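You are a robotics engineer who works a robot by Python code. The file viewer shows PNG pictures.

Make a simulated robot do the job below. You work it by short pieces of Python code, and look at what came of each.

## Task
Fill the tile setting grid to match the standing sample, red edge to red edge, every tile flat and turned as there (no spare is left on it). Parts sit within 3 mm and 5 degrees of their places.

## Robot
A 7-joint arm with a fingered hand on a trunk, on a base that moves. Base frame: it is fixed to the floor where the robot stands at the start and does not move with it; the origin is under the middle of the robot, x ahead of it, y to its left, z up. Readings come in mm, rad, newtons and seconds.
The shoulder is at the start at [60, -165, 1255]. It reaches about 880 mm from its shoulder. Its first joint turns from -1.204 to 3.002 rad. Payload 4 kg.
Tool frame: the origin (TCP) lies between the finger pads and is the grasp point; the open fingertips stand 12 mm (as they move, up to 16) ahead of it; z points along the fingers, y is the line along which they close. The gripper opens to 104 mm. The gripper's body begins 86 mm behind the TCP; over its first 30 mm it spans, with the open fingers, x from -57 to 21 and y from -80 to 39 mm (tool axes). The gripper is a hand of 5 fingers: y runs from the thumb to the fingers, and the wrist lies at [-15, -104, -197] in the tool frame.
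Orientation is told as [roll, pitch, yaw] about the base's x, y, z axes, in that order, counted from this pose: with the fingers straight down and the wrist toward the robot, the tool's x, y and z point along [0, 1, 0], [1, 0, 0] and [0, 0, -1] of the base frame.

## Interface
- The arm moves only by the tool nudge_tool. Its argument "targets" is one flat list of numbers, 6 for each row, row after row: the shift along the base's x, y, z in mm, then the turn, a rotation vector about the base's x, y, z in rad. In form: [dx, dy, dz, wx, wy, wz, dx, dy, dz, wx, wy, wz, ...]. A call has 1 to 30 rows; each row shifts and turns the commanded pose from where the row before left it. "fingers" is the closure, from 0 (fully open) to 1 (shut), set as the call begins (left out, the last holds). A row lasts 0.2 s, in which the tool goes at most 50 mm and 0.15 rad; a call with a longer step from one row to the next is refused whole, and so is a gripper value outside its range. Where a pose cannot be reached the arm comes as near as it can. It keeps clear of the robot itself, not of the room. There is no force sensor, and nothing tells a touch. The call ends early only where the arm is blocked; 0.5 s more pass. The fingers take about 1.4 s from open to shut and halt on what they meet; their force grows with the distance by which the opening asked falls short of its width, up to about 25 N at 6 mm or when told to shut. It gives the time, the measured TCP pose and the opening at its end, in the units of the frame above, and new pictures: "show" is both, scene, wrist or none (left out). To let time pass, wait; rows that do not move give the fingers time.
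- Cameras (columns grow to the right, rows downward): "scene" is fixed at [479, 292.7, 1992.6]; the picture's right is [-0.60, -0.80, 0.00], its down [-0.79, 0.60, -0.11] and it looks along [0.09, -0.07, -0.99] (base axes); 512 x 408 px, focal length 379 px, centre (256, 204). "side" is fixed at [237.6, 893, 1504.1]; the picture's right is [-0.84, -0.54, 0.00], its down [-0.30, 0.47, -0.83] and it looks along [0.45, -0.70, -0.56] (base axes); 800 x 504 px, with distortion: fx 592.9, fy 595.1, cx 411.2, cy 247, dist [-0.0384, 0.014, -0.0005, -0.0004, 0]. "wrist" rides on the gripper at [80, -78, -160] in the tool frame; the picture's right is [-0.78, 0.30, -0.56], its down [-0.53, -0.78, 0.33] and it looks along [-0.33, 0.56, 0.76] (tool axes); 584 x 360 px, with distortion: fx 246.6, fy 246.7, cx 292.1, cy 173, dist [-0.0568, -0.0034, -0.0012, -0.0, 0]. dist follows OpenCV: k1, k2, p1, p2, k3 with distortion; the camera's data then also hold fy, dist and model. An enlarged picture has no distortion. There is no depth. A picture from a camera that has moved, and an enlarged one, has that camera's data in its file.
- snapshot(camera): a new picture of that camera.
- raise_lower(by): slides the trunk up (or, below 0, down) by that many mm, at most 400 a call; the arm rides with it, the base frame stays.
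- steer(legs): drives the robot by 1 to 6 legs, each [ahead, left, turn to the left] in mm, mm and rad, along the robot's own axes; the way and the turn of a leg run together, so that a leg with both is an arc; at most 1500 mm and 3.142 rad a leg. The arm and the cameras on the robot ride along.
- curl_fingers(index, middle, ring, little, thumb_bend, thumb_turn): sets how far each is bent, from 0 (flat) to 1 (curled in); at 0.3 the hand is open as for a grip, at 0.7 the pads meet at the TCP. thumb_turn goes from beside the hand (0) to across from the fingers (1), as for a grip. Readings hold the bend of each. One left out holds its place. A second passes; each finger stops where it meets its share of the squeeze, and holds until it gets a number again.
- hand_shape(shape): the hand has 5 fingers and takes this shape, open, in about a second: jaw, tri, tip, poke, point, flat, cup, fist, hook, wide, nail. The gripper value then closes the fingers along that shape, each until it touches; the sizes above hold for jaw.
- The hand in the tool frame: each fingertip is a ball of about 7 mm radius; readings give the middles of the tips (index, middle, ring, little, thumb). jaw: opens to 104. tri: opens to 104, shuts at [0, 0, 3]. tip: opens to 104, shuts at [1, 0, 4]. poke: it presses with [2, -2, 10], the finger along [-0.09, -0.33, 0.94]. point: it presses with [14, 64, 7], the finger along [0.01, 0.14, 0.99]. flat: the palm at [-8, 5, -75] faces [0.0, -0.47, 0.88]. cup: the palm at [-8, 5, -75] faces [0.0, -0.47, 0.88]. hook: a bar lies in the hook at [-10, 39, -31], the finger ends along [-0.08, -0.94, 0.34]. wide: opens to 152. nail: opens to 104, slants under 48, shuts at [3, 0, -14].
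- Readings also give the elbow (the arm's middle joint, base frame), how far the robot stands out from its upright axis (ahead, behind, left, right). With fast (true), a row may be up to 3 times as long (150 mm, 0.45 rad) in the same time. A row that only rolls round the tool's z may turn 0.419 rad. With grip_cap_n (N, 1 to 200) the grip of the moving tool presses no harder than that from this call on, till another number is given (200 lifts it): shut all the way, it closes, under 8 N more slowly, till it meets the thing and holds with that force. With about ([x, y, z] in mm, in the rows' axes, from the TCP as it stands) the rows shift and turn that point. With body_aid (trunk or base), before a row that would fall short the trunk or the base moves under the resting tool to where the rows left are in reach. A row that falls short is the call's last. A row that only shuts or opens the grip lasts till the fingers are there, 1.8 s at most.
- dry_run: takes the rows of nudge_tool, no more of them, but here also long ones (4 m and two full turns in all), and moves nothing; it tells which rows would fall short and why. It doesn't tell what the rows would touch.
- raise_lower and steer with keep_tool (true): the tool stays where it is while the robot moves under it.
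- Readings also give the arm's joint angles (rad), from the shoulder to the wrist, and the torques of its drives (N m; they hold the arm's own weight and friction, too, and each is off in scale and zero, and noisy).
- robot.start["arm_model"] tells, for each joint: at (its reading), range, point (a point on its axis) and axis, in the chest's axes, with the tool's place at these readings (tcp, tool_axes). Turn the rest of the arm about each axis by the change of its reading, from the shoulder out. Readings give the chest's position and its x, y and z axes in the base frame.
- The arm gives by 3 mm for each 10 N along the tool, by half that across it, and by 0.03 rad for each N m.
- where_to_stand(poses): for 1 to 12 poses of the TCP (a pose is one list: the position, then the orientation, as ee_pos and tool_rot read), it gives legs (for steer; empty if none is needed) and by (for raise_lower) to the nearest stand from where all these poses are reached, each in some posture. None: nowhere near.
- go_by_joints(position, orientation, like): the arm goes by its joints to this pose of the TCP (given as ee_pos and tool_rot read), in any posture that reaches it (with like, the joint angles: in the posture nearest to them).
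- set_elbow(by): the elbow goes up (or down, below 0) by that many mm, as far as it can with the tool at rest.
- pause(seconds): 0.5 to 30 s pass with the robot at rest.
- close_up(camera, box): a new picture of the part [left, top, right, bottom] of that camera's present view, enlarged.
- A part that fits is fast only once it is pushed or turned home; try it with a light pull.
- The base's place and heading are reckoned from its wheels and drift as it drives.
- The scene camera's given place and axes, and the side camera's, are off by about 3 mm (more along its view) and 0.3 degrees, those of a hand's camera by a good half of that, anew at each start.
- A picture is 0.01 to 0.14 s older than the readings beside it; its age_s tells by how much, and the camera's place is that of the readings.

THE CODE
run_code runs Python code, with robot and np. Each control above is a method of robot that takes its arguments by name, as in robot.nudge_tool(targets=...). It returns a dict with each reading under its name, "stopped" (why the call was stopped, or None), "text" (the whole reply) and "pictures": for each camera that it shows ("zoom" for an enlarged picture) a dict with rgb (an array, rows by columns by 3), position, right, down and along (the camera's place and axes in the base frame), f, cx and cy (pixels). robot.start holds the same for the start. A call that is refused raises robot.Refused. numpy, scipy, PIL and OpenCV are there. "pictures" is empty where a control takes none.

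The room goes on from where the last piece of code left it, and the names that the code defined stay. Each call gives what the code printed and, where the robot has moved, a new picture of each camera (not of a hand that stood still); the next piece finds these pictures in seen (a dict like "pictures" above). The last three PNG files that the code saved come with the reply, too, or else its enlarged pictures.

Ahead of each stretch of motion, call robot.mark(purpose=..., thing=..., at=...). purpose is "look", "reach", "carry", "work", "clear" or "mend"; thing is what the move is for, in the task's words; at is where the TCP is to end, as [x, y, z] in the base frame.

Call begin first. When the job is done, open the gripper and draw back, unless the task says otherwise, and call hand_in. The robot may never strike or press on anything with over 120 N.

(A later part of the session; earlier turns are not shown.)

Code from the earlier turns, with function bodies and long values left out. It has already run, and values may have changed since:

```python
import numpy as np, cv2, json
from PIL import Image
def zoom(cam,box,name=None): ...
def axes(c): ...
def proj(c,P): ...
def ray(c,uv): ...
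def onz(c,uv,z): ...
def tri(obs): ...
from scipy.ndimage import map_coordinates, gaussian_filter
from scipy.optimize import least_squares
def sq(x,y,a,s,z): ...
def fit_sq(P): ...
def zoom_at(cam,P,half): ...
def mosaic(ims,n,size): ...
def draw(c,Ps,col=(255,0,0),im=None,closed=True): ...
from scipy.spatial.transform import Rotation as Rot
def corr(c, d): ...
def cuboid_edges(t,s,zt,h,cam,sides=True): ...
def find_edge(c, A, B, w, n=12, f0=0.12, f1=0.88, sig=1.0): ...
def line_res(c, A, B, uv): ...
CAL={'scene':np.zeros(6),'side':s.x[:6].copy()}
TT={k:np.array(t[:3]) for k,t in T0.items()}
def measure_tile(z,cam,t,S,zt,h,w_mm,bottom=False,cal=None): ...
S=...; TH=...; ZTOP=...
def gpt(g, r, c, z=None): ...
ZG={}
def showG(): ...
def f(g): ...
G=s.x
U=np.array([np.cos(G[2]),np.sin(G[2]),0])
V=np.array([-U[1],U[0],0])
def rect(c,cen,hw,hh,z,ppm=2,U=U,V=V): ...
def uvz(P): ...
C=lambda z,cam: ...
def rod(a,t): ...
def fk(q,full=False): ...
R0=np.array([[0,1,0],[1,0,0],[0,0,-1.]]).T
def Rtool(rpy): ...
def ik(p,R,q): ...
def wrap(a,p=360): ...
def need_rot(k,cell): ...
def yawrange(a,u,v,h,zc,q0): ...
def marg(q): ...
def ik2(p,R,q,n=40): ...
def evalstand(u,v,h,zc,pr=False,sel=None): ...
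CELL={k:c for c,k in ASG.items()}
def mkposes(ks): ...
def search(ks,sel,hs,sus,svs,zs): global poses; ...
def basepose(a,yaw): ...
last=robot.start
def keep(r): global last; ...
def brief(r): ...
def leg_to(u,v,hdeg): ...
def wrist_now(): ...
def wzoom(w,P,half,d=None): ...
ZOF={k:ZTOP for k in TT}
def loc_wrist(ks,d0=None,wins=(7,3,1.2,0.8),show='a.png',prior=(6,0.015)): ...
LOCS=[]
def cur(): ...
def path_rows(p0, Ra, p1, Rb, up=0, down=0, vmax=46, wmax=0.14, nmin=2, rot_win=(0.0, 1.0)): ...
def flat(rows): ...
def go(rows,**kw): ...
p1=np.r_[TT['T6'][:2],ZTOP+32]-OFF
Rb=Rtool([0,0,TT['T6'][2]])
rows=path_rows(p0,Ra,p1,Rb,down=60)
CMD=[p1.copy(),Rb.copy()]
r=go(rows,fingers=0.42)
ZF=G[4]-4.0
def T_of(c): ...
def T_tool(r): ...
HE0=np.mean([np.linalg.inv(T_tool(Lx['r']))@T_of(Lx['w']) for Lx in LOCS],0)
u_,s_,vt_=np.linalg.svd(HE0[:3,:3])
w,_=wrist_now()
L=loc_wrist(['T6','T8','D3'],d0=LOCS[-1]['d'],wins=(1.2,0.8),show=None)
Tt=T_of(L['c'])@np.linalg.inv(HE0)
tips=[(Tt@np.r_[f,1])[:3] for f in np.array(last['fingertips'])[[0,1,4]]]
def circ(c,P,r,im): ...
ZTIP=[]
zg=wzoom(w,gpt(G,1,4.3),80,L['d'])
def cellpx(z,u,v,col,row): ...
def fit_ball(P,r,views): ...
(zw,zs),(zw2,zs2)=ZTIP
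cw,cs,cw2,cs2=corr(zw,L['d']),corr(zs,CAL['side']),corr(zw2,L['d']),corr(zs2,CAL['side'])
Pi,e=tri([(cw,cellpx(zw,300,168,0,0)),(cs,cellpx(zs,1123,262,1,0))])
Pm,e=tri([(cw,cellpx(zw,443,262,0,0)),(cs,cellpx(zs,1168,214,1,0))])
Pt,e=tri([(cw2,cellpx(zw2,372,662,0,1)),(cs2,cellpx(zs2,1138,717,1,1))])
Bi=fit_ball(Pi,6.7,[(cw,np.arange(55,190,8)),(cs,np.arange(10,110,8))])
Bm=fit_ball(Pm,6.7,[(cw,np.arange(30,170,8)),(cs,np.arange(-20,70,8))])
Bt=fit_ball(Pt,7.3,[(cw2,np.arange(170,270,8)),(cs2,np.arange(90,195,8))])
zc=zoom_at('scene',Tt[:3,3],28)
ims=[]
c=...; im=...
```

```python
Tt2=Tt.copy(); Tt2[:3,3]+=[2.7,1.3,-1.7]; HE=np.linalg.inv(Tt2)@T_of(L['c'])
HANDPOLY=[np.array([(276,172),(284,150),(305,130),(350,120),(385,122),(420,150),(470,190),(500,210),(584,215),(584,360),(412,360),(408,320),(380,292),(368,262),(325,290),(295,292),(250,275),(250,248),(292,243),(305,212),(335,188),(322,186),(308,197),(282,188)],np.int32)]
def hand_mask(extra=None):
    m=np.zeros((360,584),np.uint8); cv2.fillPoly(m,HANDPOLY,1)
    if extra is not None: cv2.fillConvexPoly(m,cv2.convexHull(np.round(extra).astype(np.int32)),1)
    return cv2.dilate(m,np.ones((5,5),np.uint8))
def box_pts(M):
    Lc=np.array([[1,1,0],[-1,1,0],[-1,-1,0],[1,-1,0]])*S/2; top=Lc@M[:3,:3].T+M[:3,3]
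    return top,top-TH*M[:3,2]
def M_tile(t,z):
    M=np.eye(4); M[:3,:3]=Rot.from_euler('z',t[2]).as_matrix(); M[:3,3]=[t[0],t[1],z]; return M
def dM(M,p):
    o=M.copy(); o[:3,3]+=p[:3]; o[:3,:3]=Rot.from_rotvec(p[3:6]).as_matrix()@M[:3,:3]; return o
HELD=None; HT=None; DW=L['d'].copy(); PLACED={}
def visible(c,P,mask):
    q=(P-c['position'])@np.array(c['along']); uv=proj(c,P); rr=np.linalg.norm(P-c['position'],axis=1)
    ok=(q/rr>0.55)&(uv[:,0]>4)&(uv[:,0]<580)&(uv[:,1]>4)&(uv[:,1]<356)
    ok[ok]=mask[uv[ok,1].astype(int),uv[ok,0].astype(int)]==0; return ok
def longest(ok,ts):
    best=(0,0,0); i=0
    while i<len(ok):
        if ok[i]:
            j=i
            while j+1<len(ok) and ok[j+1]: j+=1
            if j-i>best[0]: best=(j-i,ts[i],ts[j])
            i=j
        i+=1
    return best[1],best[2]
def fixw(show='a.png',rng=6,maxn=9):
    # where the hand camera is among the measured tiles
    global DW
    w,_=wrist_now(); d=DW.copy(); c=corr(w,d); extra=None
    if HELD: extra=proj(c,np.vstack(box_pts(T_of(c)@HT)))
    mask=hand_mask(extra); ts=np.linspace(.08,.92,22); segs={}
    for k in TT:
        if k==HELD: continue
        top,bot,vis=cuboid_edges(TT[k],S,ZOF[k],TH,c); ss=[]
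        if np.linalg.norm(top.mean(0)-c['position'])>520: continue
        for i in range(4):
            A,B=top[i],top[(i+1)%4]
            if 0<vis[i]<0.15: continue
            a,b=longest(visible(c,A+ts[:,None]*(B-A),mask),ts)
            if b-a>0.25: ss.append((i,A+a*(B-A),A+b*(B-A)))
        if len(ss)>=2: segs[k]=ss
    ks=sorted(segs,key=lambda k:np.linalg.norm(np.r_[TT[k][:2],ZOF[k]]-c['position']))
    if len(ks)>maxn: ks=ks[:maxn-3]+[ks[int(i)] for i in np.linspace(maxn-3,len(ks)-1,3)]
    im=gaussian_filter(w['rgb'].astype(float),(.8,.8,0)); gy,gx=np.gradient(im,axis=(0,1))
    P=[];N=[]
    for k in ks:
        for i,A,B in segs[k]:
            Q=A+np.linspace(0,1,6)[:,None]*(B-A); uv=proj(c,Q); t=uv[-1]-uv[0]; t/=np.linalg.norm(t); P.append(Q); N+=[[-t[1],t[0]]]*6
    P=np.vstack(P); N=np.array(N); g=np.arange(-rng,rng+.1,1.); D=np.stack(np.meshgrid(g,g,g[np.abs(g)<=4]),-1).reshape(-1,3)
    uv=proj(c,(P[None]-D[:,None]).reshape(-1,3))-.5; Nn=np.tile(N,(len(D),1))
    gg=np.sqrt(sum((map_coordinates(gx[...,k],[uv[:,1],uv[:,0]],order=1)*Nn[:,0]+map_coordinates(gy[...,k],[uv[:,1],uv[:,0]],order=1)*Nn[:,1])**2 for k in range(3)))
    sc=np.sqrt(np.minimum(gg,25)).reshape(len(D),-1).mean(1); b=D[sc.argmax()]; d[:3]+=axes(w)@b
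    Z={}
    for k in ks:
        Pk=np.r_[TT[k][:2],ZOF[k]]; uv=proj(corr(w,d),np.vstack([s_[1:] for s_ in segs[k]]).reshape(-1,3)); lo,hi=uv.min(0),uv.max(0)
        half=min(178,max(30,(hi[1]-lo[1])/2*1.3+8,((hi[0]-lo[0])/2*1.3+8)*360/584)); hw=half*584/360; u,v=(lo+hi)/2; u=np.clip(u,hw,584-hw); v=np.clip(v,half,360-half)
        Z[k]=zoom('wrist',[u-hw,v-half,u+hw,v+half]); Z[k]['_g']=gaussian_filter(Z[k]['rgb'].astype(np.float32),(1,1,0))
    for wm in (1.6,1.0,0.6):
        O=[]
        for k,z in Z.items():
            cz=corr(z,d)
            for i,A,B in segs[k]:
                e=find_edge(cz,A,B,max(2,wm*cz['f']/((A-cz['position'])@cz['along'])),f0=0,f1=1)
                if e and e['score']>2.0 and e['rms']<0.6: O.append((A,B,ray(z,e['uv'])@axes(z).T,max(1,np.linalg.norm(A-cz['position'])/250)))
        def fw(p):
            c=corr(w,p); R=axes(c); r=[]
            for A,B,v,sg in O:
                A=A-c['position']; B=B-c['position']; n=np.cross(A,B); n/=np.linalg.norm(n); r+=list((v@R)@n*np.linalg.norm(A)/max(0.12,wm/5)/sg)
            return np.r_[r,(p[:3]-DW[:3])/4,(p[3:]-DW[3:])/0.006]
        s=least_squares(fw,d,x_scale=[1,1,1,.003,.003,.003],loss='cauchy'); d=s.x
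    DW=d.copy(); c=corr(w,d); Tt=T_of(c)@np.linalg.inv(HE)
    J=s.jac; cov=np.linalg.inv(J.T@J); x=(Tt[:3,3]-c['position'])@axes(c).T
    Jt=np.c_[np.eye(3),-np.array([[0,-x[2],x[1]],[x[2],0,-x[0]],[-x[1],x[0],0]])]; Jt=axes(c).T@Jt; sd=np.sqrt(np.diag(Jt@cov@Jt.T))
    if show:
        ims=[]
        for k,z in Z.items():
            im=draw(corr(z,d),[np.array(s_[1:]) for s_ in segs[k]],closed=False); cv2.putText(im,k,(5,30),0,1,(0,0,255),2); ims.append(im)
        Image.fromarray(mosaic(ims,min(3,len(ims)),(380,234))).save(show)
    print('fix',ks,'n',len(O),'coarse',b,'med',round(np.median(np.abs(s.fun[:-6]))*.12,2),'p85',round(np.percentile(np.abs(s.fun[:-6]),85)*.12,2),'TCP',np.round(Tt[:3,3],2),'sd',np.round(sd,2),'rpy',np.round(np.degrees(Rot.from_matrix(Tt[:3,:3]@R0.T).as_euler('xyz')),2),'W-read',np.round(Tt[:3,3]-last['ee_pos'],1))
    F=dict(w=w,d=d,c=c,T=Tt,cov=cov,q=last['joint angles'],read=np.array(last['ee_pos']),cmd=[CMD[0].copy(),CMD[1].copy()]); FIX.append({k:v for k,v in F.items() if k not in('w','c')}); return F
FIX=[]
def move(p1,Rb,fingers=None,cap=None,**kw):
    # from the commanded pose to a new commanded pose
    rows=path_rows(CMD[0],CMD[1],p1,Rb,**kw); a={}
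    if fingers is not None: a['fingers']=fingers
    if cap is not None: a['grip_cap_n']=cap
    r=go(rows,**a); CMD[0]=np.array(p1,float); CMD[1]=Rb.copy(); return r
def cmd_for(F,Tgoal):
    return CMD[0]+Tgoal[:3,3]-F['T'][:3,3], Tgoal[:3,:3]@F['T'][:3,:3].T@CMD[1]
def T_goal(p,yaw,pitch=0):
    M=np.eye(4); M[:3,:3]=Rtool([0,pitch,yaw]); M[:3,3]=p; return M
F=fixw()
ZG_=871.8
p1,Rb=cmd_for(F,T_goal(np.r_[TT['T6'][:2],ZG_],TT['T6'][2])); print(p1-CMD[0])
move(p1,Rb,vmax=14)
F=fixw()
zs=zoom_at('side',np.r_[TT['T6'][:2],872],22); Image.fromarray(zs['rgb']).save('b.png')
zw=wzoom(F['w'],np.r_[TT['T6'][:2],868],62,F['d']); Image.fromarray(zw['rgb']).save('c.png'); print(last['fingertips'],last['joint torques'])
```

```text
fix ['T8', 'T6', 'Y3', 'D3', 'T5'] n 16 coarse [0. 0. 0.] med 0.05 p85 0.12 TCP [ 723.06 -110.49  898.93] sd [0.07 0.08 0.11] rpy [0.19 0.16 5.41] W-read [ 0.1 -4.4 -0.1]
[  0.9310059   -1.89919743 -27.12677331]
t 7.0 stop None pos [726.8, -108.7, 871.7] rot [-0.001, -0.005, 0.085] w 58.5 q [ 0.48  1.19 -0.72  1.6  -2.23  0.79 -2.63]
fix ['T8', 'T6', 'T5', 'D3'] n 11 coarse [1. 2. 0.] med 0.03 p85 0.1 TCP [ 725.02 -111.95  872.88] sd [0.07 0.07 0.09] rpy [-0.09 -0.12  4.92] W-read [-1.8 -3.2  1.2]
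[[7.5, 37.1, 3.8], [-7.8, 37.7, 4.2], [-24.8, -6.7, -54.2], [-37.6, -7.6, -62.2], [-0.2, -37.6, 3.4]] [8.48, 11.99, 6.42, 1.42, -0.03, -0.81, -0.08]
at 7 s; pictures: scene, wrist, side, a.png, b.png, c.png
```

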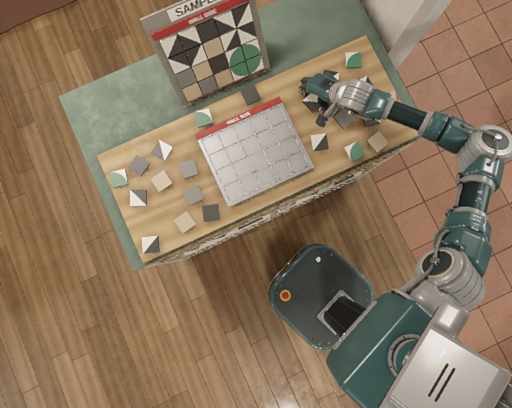

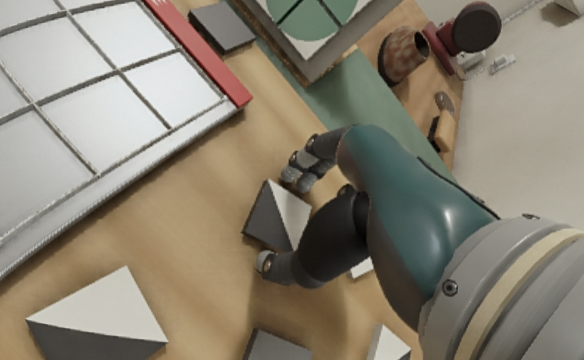

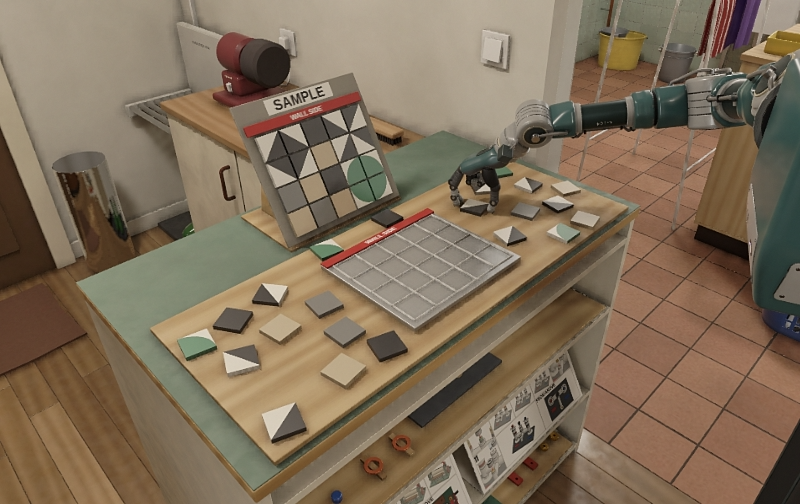

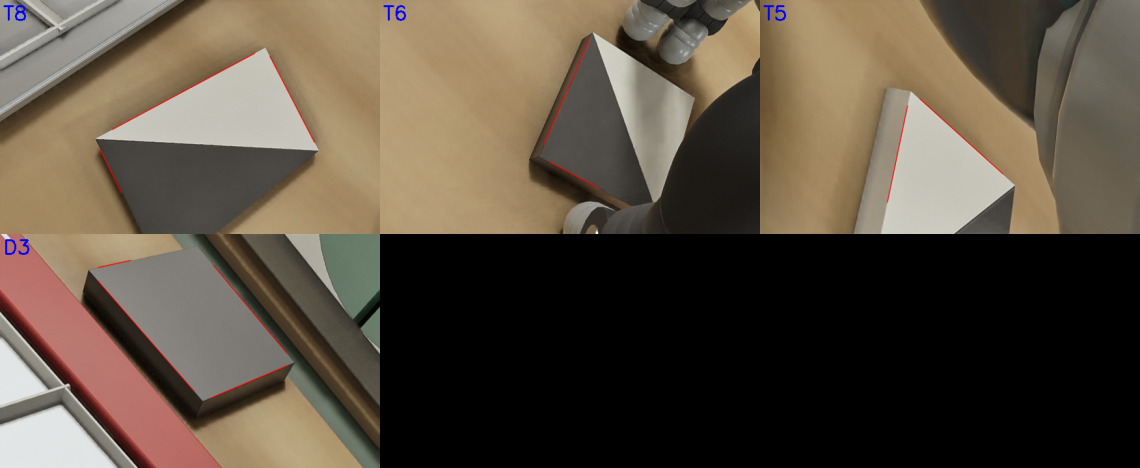

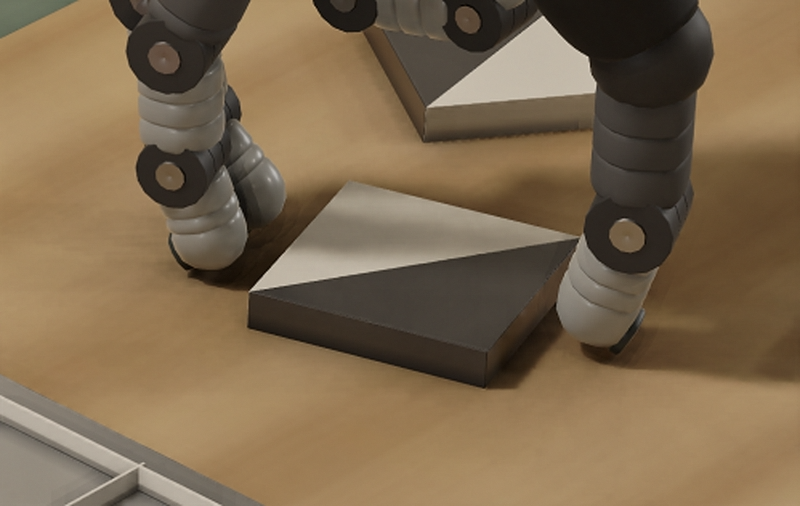

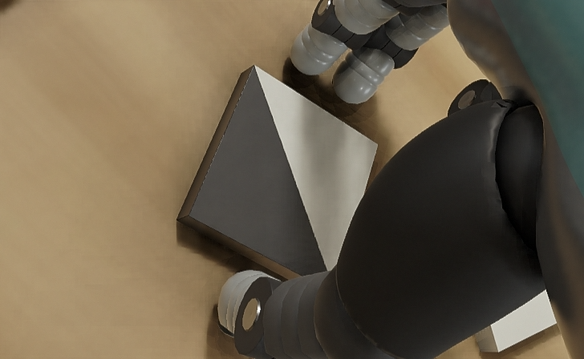

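```python
dl=np.array([-0.8,-0.3,-0.8]); r=go([np.r_[dl,0,0,0],np.zeros(6),np.zeros(6)],fingers=1.0,grip_cap_n=5); CMD[0]=CMD[0]+dl
print(r['text'])
HELD='T6'; HT=np.linalg.inv(T_of(F['c']))@M_tile(TT['T6'],ZTOP)
F=fixw()
zs=zoom_at('side',np.r_[TT['T6'][:2],872],22); Image.fromarray(draw(corr(zs,CAL['side']),[sq(*TT['T6'],S,ZTOP)])).save('b.png')
zw=wzoom(F['w'],np.r_[TT['T6'][:2],868],62,F['d']); Image.fromarray(draw(corr(zw,F['d']),[sq(*TT['T6'],S,ZTOP)])).save('c.png')
```

```text
t 8.0 stop None pos [726.6, -108.4, 871.8] rot [-0.001, -0.005, 0.085] w 44.5 q [ 0.48  1.19 -0.72  1.6  -2.23  0.79 -2.63]
time: 8.0
ee_pos: [726.6, -108.4, 871.8]
tool_rot: [-0.001, -0.005, 0.085]
width: 44.5
shape: tri
bend: [0.54, 0.54, 0.95, 0.96, 0.51, 1.0]
fingertips: [[9.4, 28.7, 4.3], [-8.0, 28.3, 3.9], [-24.8, -6.7, -54.2], [-37.6, -7.6, -62.2], [0.3, -33.2, 2.3]]
joint angles: [0.478, 1.187, -0.719, 1.599, -2.234, 0.787, -2.628]
joint torques: [7.53, 11.75, 5.73, 1.28, -0.16, -0.55, -0.05]
elbow: [328.6, -243.4, 1137.5]
joints allow a turn about the tool's z of: [2.967, -0.175]
trunk travel left (down, up): [-750.0, 160.0]
robot x, y, heading: [112.6, 204.4, 0.167]
stands out: [615.0, 240.0, 240.0, 549.0]
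chest position: [117.3, 194.5, 1255.1]
chest axes: [[0.9864, 0.1641, -0.0016], [-0.1641, 0.9864, 0.0037], [0.0022, -0.0034, 1.0]]
fix ['T8', 'D3', 'T5'] n 9 coarse [ 0. -1. -1.] med 0.04 p85 0.1 TCP [ 724.8  -112.34  872.49] sd [0.09 0.08 0.1 ] rpy [-0.06 -0.07  4.91] W-read [-1.8 -3.9  0.7]
at 8 s; pictures: scene, wrist, side, a.png, b.png, c.png
```

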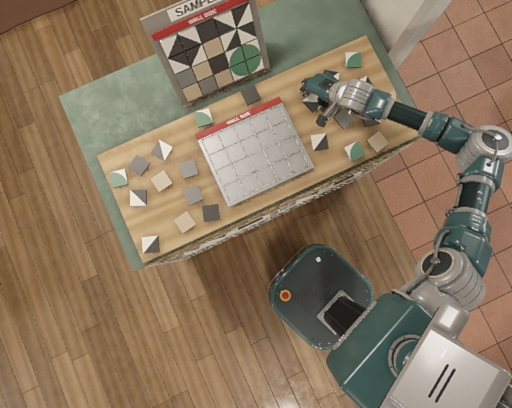

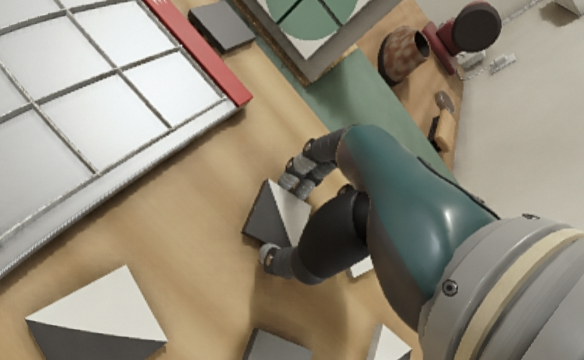

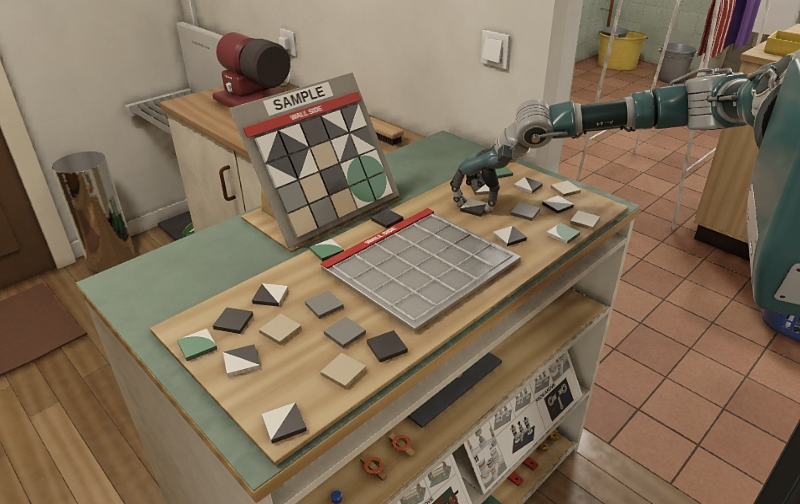

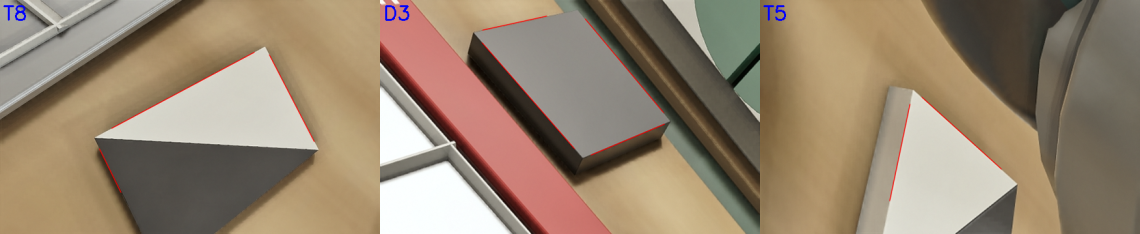

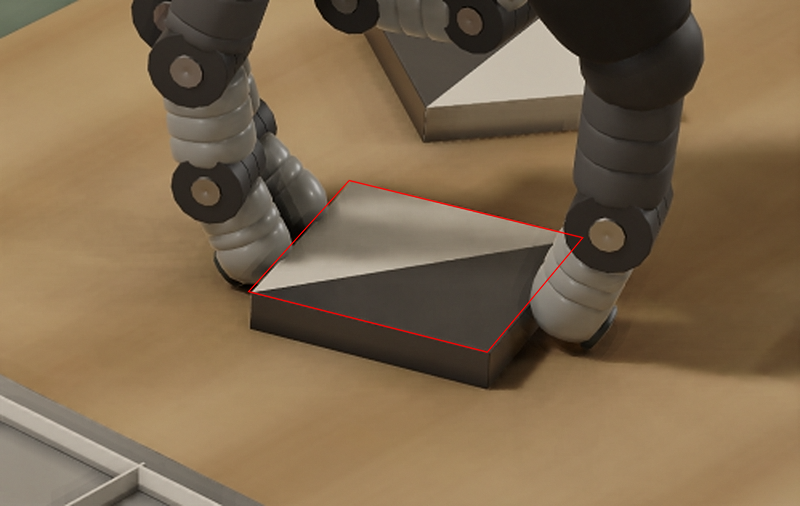

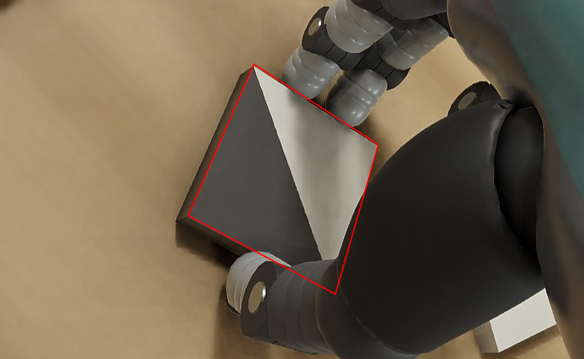

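```python
robot.mark(purpose='carry',thing='triangle tile',at=[float(x) for x in gpt(G,.5,1.5,888)])
rows=[[0,0,4,0,0,0],[0,0,8,0,0,0],[0,0,10,0,0,0],[0,0,10,0,0,0]]; r=go(rows); CMD[0]=CMD[0]+[0,0,32]; print(r['fingertips'])
F=fixw(show=None)
M=T_of(F['c'])@HT; top,bot=box_pts(M)
zs=zoom_at('side',M[:3,3],22); Image.fromarray(draw(corr(zs,CAL['side']),[top])).save('b.png')
zw=wzoom(F['w'],M[:3,3],50,F['d']); Image.fromarray(draw(corr(zw,F['d']),[top])).save('c.png')
```

```text
t 9.4 stop None pos [725.4, -109.3, 902.8] rot [-0.001, -0.005, 0.085] w 43.7 q [ 0.51  1.23 -0.7   1.65 -2.2   0.84 -2.62]
[[9.4, 28.7, 4.3], [-8.0, 28.3, 3.9], [-24.9, -6.4, -63.9], [-36.6, -5.3, -69.0], [0.3, -30.8, 3.8]]
fix ['T8', 'Y3', 'D3', 'T5'] n 12 coarse [ 1. -2.  2.] med 0.04 p85 0.16 TCP [ 723.99 -112.37  903.63] sd [0.09 0.09 0.1 ] rpy [-0.13 -0.21  4.92] W-read [-1.4 -3.1  0.8]
at 9 s; pictures: scene, wrist, side, b.png, c.png
```

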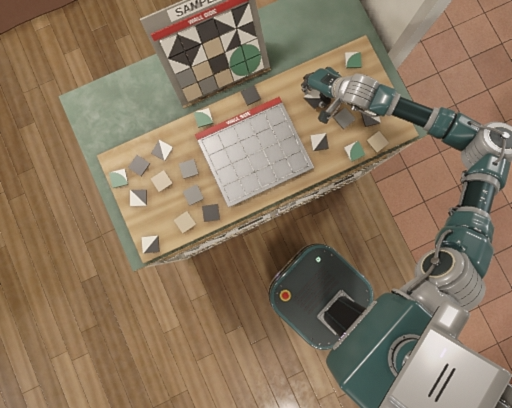

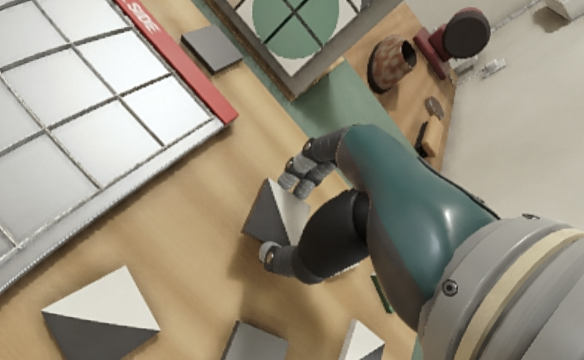

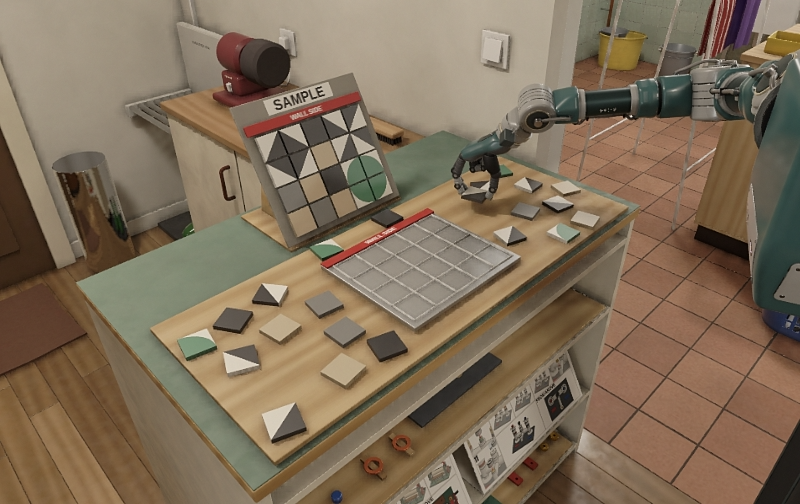

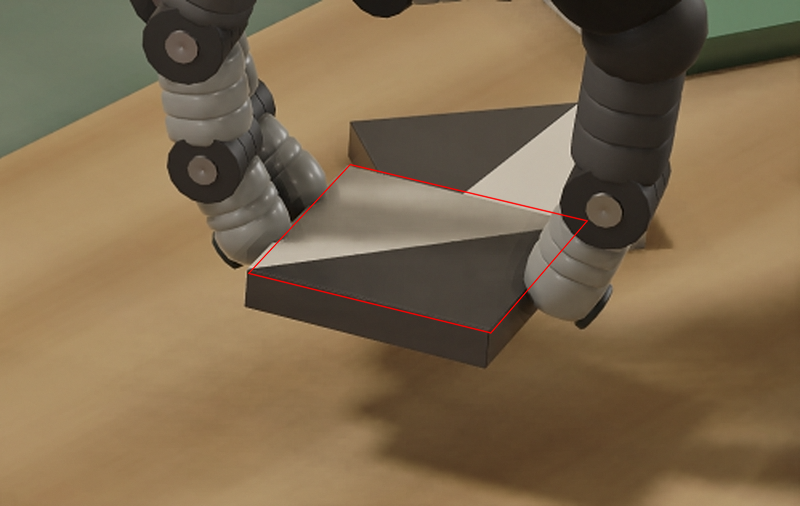

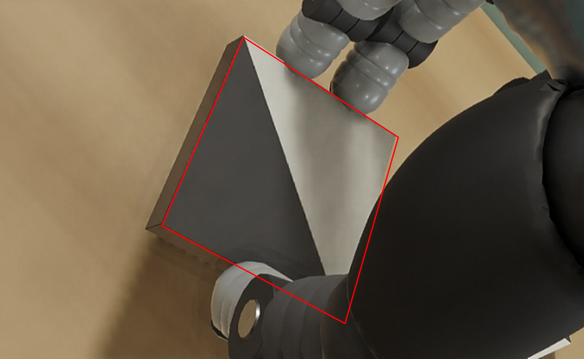

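```python
CAPS=[((9,28.5,4),(9,36,-8),7.2),((9,36,-8),(10,42,-28),8.5),((10,42,-28),(12,35,-62),10),((-8,28.5,4),(-8,42,-8),7.2),((-8,42,-8),(-9,48,-28),8.5),((-9,48,-28),(-9,40,-62),10),
((0,-31.5,4),(0,-38,-12),8.3),((0,-38,-12),(0,-39,-42),10.5),((0,-38,-52),(0,-35,-80),16),((-12,20,-85),(-15,-104,-197),38),((-28,-7,-55),(-30,25,-45),11),((80,-78,-165),(80,-78,-170),27)]
def occluded(o,P,Tt,caps=CAPS):
    out=np.zeros(len(P),bool); D=o-P; Ln=np.linalg.norm(D,axis=1); D=D/Ln[:,None]
    for a,b,r in caps:
        a=Tt[:3,:3]@np.array(a,float)+Tt[:3,3]; b=Tt[:3,:3]@np.array(b,float)+Tt[:3,3]
        if np.linalg.norm(a-o)<40: continue
        for t in np.linspace(0,1,8):
            v=(a+t*(b-a))-P; al=(v*D).sum(1); out|=(al>0)&(np.linalg.norm(v-al[:,None]*D,axis=1)<r)
    return out
LOCP=np.array([[1,1,0],[-1,1,0],[-1,-1,0],[1,-1,0]])*S/2
def box_segs(M,c,Tt,bottom=True):
    ts=np.linspace(.06,.94,45); out=[]; o=np.array(c['position'])
    for i in range(4):
        A,B=LOCP[i],LOCP[(i+1)%4]; n=M[:3,:3]@((A+B)/S); v=o-(M[:3,:3]@((A+B)/2)+M[:3,3]); vis=n@v/np.linalg.norm(v)
        for dz in (0,-TH):
            if dz==0 and 0<vis<0.17: continue
            if dz and (vis<0.2 or not bottom): continue
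            a,b=A+[0,0,dz],B+[0,0,dz]; P=(a+ts[:,None]*(b-a))@M[:3,:3].T+M[:3,3]
            ok=~occluded(o,P,Tt) if Tt is not None else np.ones(len(ts),bool)
            for _ in range(2):
                t0,t1=longest(ok,ts)
                if t1-t0>0.15:
                    if t1-t0>0.6: m=(t0+t1)/2; out+=[(a+t0*(b-a),a+m*(b-a),dz),(a+m*(b-a),a+t1*(b-a),dz)]
                    else: out.append((a+t0*(b-a),a+t1*(b-a),dz))
                    ok=ok&~((ts>=t0)&(ts<=t1))
    return out
ap=lambda M,P: np.asarray(P)@M[:3,:3].T+M[:3,3]
def fix_held(F,show='b.png',wins=(2.0,1.2,0.7,0.5),cams=('wrist','side','scene')):
    global HT
    w=F['w']; Tc=T_of(F['c']); M0=Tc@HT; Z={}
    Z['wrist']=wzoom(w,M0[:3,3],48,F['d'])
    if 'side' in cams: Z['side']=zoom_at('side',M0[:3,3],32)
    if 'scene' in cams: Z['scene']=zoom_at('scene',M0[:3,3],30)
    for z in Z.values(): z['_g']=gaussian_filter(z['rgb'].astype(np.float32),(1,1,0))
    Li=np.linalg.cholesky(np.linalg.inv(F['cov']*6+np.diag([.15**2]*3+[3e-4**2]*3))).T; p=np.zeros(12)
    def state(p):
        cw=corr(w,F['d']+p[6:]); Mw=T_of(cw)@np.linalg.inv(Tc)@dM(M0,p[:6]); return cw,Mw
    for wm in wins:
        cw,M=state(p); O=[]; CZ={}
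        for cam,z in Z.items():
            c=corr(z,F['d']+p[6:]) if cam=='wrist' else corr(z,CAL[cam]); CZ[cam]=c
            for a,b,dz in box_segs(M,c,F['T'],bottom=cam!='scene'):
                A,B=ap(M,a),ap(M,b); e=find_edge(c,A,B,max(2,wm*c['f']/((A-c['position'])@c['along'])),n=8,f0=0,f1=1)
                if e and e['score']>1.5 and e['rms']<0.5: O.append((cam,a,b,ray(z,e['uv'])@axes(z).T,{'wrist':1,'side':1,'scene':2}[cam]*(1.3 if dz else 1)))
        Rf={cam:(axes(c),c['position']) for cam,c in CZ.items()}
        def f(p):
            cw,M=state(p); Rf['wrist']=(axes(cw),cw['position']); r=[]
            for cam,a,b,v,sg in O:
                R,o=Rf[cam]; A=ap(M,a)-o; B=ap(M,b)-o; n=np.cross(A,B); n/=np.linalg.norm(n); r+=list((v@R)@n*np.linalg.norm(A)/max(.12,wm/5)/sg)
            return np.r_[r,p[:3]/3,p[3:6]/0.05,Li@p[6:]]
        s=least_squares(f,p,x_scale=[1,1,1,.03,.03,.03,1,1,1,.003,.003,.003],loss='cauchy'); p=s.x
    cw,M=state(p); HT=np.linalg.inv(T_of(cw))@M; F['c']=cw; F['d']=F['d']+p[6:]; F['T']=T_of(cw)@np.linalg.inv(HE); F['M']=M
    sd=np.sqrt(np.diag(np.linalg.inv(s.jac.T@s.jac))); ims=[]
    for cam,z in Z.items():
        c=corr(z,F['d']) if cam=='wrist' else corr(z,CAL[cam]); im=draw(c,[ap(M,np.array([a,b])) for cm,a,b,v,sg in O if cm==cam],closed=False)
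        if 'extra' in F: draw(c,F['extra'],col=(0,0,255),im=im,closed=False)
        ims.append(im)
    if show: Image.fromarray(mosaic(ims,3,(560,360))).save(show)
    Mt=np.linalg.inv(F['T'])@M; nz=M[:3,2]
    print('held n',{c_:sum(o[0]==c_ for o in O) for c_ in Z},'med',round(np.median(np.abs(s.fun[:-12]))*.12,2),'p85',round(np.percentile(np.abs(s.fun[:-12]),85)*.12,2),'shift',np.round(p[:3],2),np.round(np.degrees(p[3:6]),2),'cam',np.round(p[6:9],2),'sd',np.round(sd[:3],2))
    print('  tile in tool',np.round(Mt[:3,3],2),'normal in tool',np.round(Mt[:3,2],3),'yaw in tool',round(wrap(np.degrees(np.arctan2(Mt[1,0],Mt[0,0])),90),2))
    return F
F=fix_held(F)
```

```text
held n {'wrist': 8, 'side': 10, 'scene': 4} med 0.05 p85 0.14 shift [0.03 0.52 0.18] [ 1.25 -0.5   0.07] cam [ 0.17 -0.33 -0.07] sd [0.15 0.1  0.29]
  tile in tool [ 0.17 -0.99  4.41] normal in tool [-0.023 -0.008 -1.   ] yaw in tool -0.34
at 9 s; pictures: b.png
```

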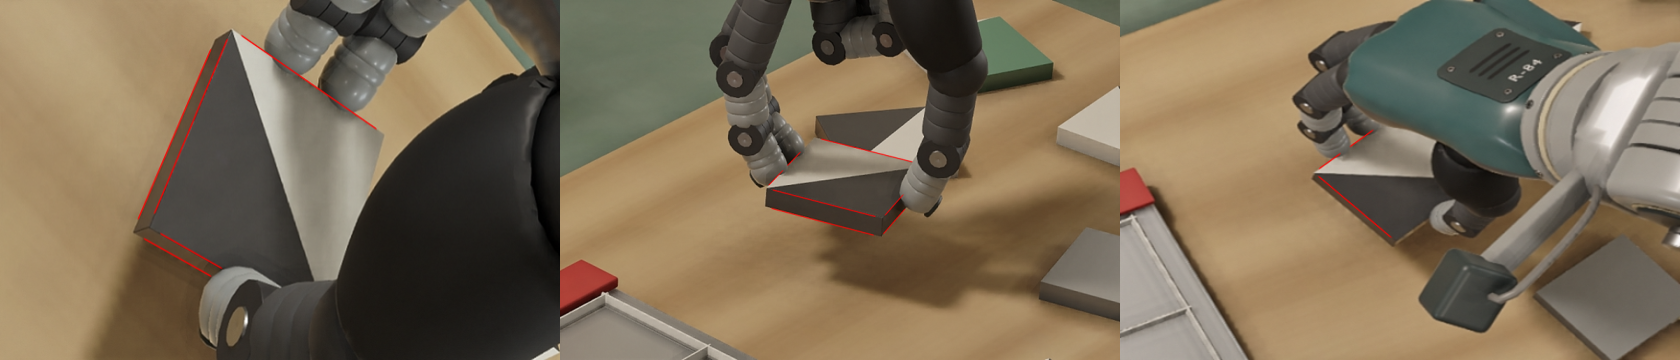

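```python
for nm,a,b in [('strip near-left top',(ZG[0,0]['scene'],None),None)]: pass
print('strip corner',uvz(tri([(C(ZG[0,5]['scene'],'scene'),(194+(783-480)/4,154+103/4)),(C(ZG[0,5]['side'],'side'),(356+(775-480)/4,202+28/4))])[0]),'floor',ZF)
def cellc(cell,z): return gpt(G,cell[0]+.5,cell[1]+.5,z)
def M_goal(k,h,tilt=0,e=U):
    cell=CELL[k]; yaw=TT[k][2]+np.radians(need_rot(k,cell)); th=np.radians(tilt)
    R=Rot.from_rotvec(np.cross(e,[0,0,1.])*th).as_matrix()@Rot.from_euler('z',yaw).as_matrix()
    M=np.eye(4); M[:3,:3]=R; M[:3,3]=cellc(cell,ZF+h+24*abs(np.sin(th)))+R[:,2]*TH; return M
def tool_for(Mg): return Mg@np.linalg.inv(HE@HT)
def cell_lines(cell):
    r,c=cell; P=[gpt(G,r,c),gpt(G,r,c+1),gpt(G,r+1,c+1),gpt(G,r+1,c),gpt(G,r,c)]; return [np.array(P)]
def report(F,k):
    M=F['M']; b=M[:3,3]-TH*M[:3,2]-cellc(CELL[k],ZF); Mg=M_goal(k,0); rv=Rot.from_matrix(M[:3,:3]@Mg[:3,:3].T).as_rotvec()
    o=dict(du=b@U,dv=b@V,h=b[2],upN=-np.degrees(rv@V),upW=np.degrees(rv@U),yaw=np.degrees(rv[2])); print('  vs cell',{a:round(float(x),2) for a,x in o.items()}); return o
k='T6'
p1,Rb=cmd_for(F,tool_for(M_goal(k,11,2)))
move(p1,Rb,up=15,down=25)
F=fixw(); F['extra']=cell_lines(CELL[k]); F=fix_held(F); report(F,k); print(last['fingertips'])
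```

```text
strip corner [ 108.6 -141.7  875.9] floor 872.4255018466836
t 11.7 stop None pos [788.0, 166.5, 896.9] rot [-0.028, -0.025, -0.216] w 44.0 q [ 0.94  0.53 -1.09  1.46 -2.75  1.38 -1.95]
fix ['Y1', 'T1', 'G2'] n 11 coarse [ 2. -1. -1.] med 0.04 p85 0.1 TCP [788.11 162.32 896.64] sd [0.16 0.21 0.31] rpy [ -1.62  -1.31 -12.38] W-read [ 0.1 -4.2 -0.3]
held n {'wrist': 9, 'side': 9, 'scene': 0} med 0.03 p85 0.07 shift [ 0.05 -0.02 -0.42] [ 0.19 -0.06  0.03] cam [-0.36 -0.28 -0.14] sd [0.19 0.24 0.45]
  tile in tool [ 0.18 -0.94  4.83] normal in tool [-0.026 -0.009 -1.   ] yaw in tool -0.37
  vs cell {'du': -2.13, 'dv': -0.2, 'h': 11.6, 'upN': 1.82, 'upW': -0.21, 'yaw': 0.22}
[[9.4, 28.7, 4.3], [-8.0, 28.3, 3.9], [-24.9, -6.4, -63.9], [-36.6, -5.3, -69.0], [0.3, -30.8, 3.8]]
at 12 s; pictures: scene, wrist, side, a.png, b.png
```

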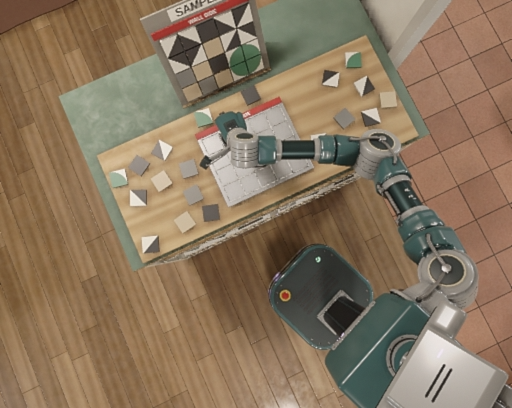

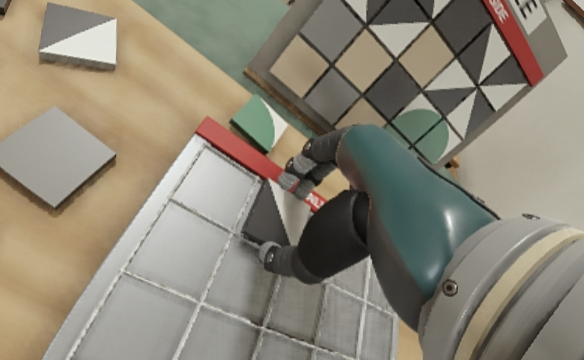

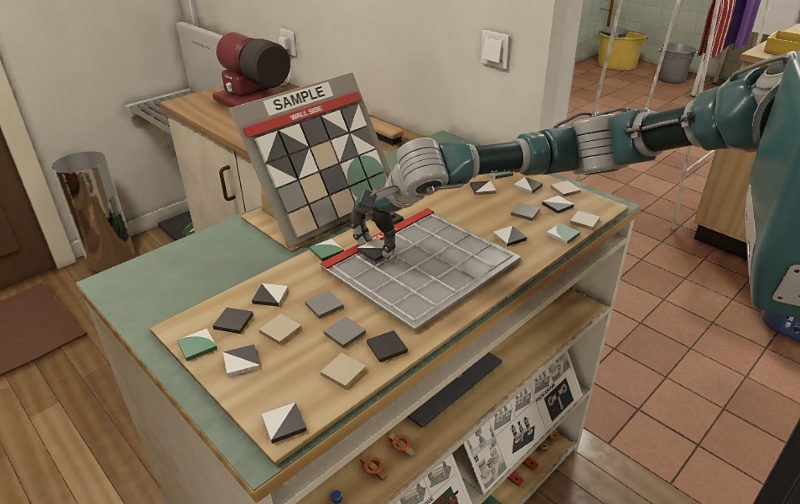

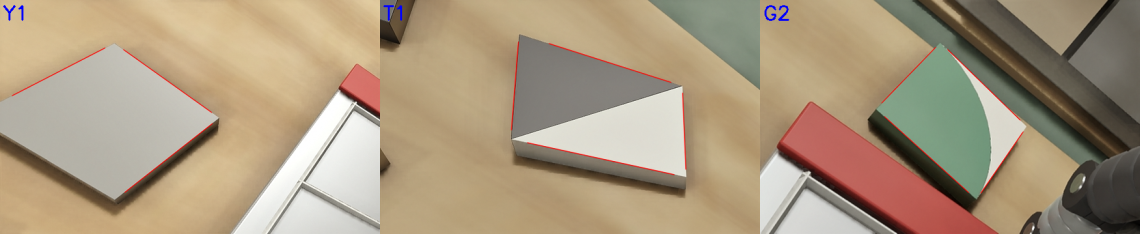

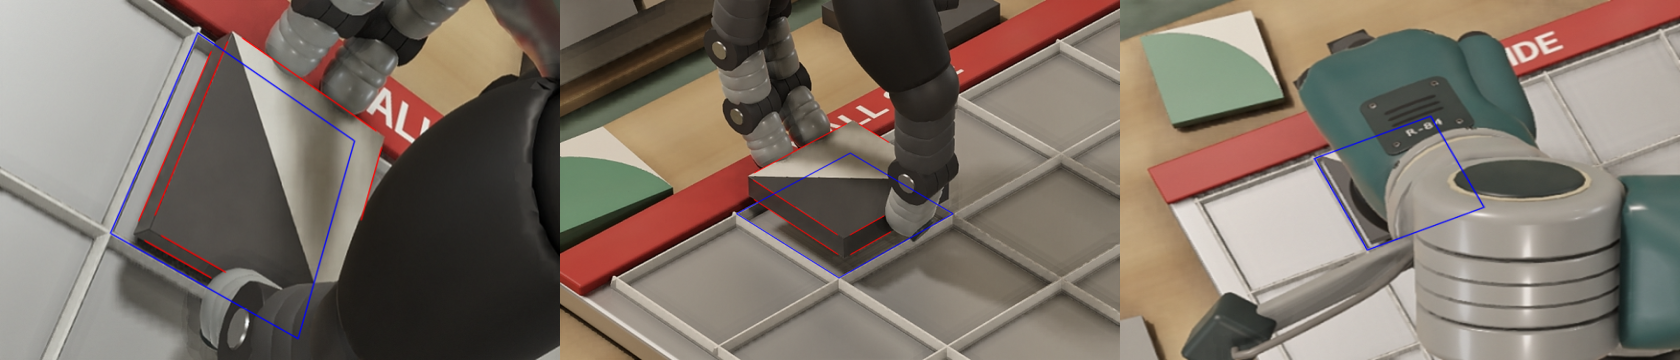

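```python
def lower(F,Mg,bias=(0,0,0)):
    p1,Rb=cmd_for(F,tool_for(Mg)); p1=p1+bias; d=p1-CMD[0]; rv=Rot.from_matrix(Rb@CMD[1].T).as_rotvec(); print('lower by',np.round(d,2),np.round(np.degrees(rv),2))
    rows=[np.r_[d[:2]*a,d[2]*b,rv*a] for a,b in ((.7,.3),(.3,.45),(0,.25))]
    r=go(rows); CMD[0]=p1; CMD[1]=Rb; return r
lower(F,M_goal(k,2.8,2))
F=fixw(show=None); F['extra']=cell_lines(CELL[k]); F=fix_held(F); report(F,k); print(last['fingertips'])
```

```text
lower by [ 2.08 -0.29 -7.96] [ 0.17 -0.22 -0.22]
t 12.6 stop None pos [792.5, 165.2, 888.4] rot [-0.02, -0.027, -0.224] w 44.0 q [ 0.98  0.54 -1.16  1.43 -2.72  1.34 -1.9 ]
fix ['Y1', 'G2', 'T1'] n 11 coarse [-2.  0.  0.] med 0.05 p85 0.1 TCP [791.22 161.62 888.93] sd [0.16 0.18 0.3 ] rpy [ -1.12  -1.43 -12.84] W-read [-1.3 -3.6  0.5]
held n {'wrist': 9, 'side': 9, 'scene': 0} med 0.03 p85 0.13 shift [-0.04  0.02  0.08] [ 0.06  0.01 -0.01] cam [-0.68  0.04 -0.04] sd [0.17 0.22 0.41]
  tile in tool [ 0.18 -0.99  4.75] normal in tool [-0.027 -0.008 -1.   ] yaw in tool -0.36
  vs cell {'du': 1.05, 'dv': -0.04, 'h': 3.73, 'upN': 2.03, 'upW': 0.35, 'yaw': -0.26}
[[9.4, 28.7, 4.3], [-8.0, 28.3, 3.9], [-24.9, -6.4, -63.9], [-36.6, -5.3, -69.0], [0.3, -30.8, 3.8]]
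at 13 s; pictures: scene, wrist, side, b.png
```

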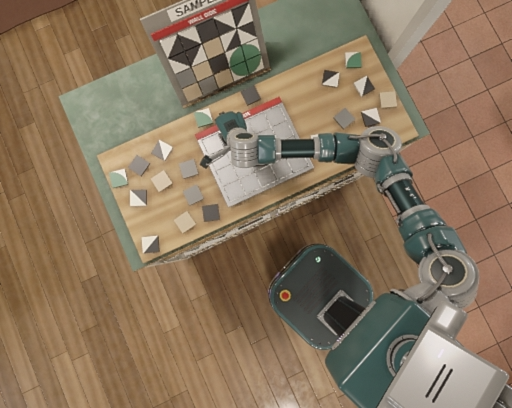

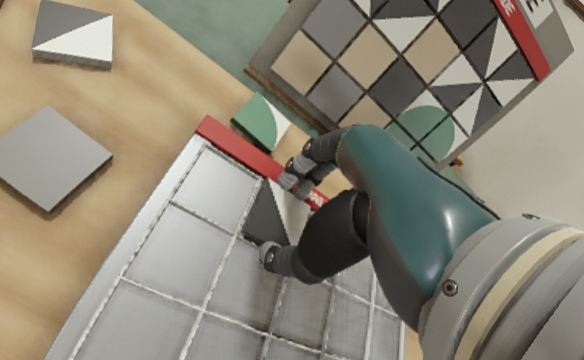

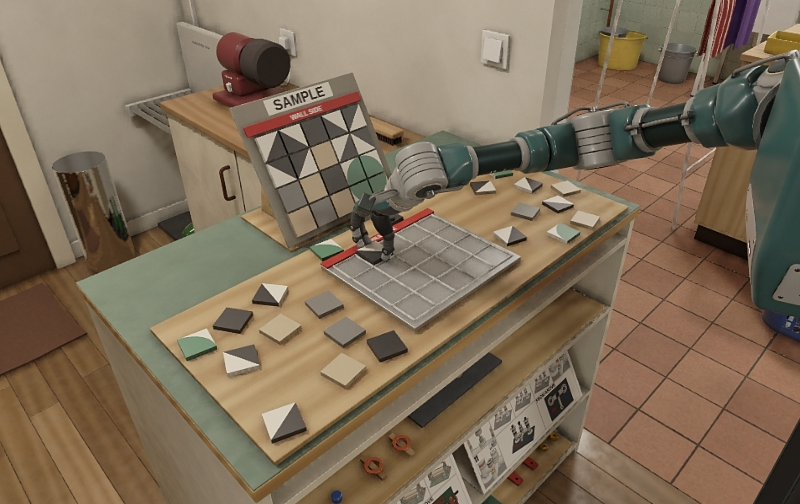

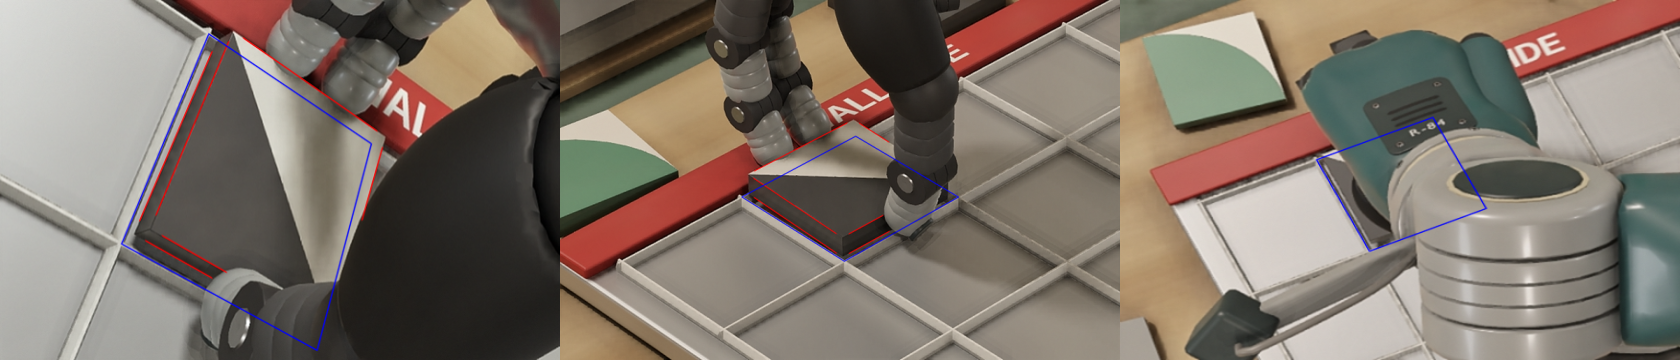

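```python
robot.mark(purpose='clear',thing='triangle tile',at=[float(x) for x in CMD[0]+[0,0,25]])
def fit_free(k,M0,Tt=None,wins=(2.0,1.2,.7,.5),F=None,show='c.png',cams=('side','scene'),flat=False):
    # pose of a tile that lies still, from the fixed cameras (and the hand camera if F is given)
    Z={cam:zoom_at(cam,M0[:3,3],32 if cam=='side' else 26) for cam in cams}; CZ={cam:corr(z,CAL[cam]) for cam,z in Z.items()}
    if F is not None: Z['wrist']=wzoom(F['w'],M0[:3,3],50,F['d']); CZ['wrist']=corr(Z['wrist'],F['d'])
    p=np.zeros(6)
    for wm in wins:
        M=dM(M0,p); O=[]
        for cam,c in CZ.items():
            for a,b,dz in box_segs(M,c,Tt,bottom=False):
                A,B=ap(M,a),ap(M,b); e=find_edge(c,A,B,max(2,wm*c['f']/((A-c['position'])@c['along'])),n=8,f0=0,f1=1)
                if e and e['score']>1.5 and e['rms']<0.5: O.append((cam,a,b,ray(c,e['uv']),{'wrist':2,'side':1,'scene':1.5}[cam]))
        def f(p):
            M=dM(M0,p); r=[]
            for cam,a,b,v,sg in O:
                o=CZ[cam]['position']; A=ap(M,a)-o; B=ap(M,b)-o; n=np.cross(A,B); n/=np.linalg.norm(n); r+=list(v@n*np.linalg.norm(A)/max(.12,wm/5)/sg)
            return np.r_[r,p[:2]/3,p[2]/(.02 if flat else 3),p[3:5]/(1e-4 if flat else 0.05),p[5]/.05]
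        s=least_squares(f,p,x_scale=[1,1,1,.03,.03,.03],loss='cauchy'); p=s.x
    M=dM(M0,p); ims=[draw(c,[ap(M,np.array([a,b])) for cm,a,b,v,sg in O if cm==cam],closed=False) for cam,c in CZ.items()]
    if show: Image.fromarray(mosaic(ims,len(ims),(560,360))).save(show)
    print(k,'free n',{c_:sum(o[0]==c_ for o in O) for c_ in Z},'med',round(np.median(np.abs(s.fun[:-6]))*.12,2),'p85',round(np.percentile(np.abs(s.fun[:-6]),85)*.12,2))
    return M,ims
r=go([np.zeros(6),np.zeros(6)],fingers=0.42); print(r['fingertips'])
M,_=fit_free(k,M_goal(k,0),F['T'],F=F); report({'M':M},k)
```

```text
t 14.3 stop None pos [792.4, 165.3, 888.5] rot [-0.02, -0.027, -0.224] w 59.4 q [ 0.98  0.54 -1.16  1.43 -2.72  1.34 -1.9 ]
[[9.4, 36.8, 4.4], [-7.7, 37.4, 3.9], [-25.2, -5.8, -57.4], [-36.7, -6.3, -62.8], [-0.3, -37.9, 3.1]]
T6 free n {'side': 6, 'scene': 0, 'wrist': 6} med 0.02 p85 0.06
  vs cell {'du': 0.29, 'dv': 0.08, 'h': 0.29, 'upN': -0.08, 'upW': -0.18, 'yaw': -0.21}
at 14 s; pictures: scene, wrist, side, c.png
```

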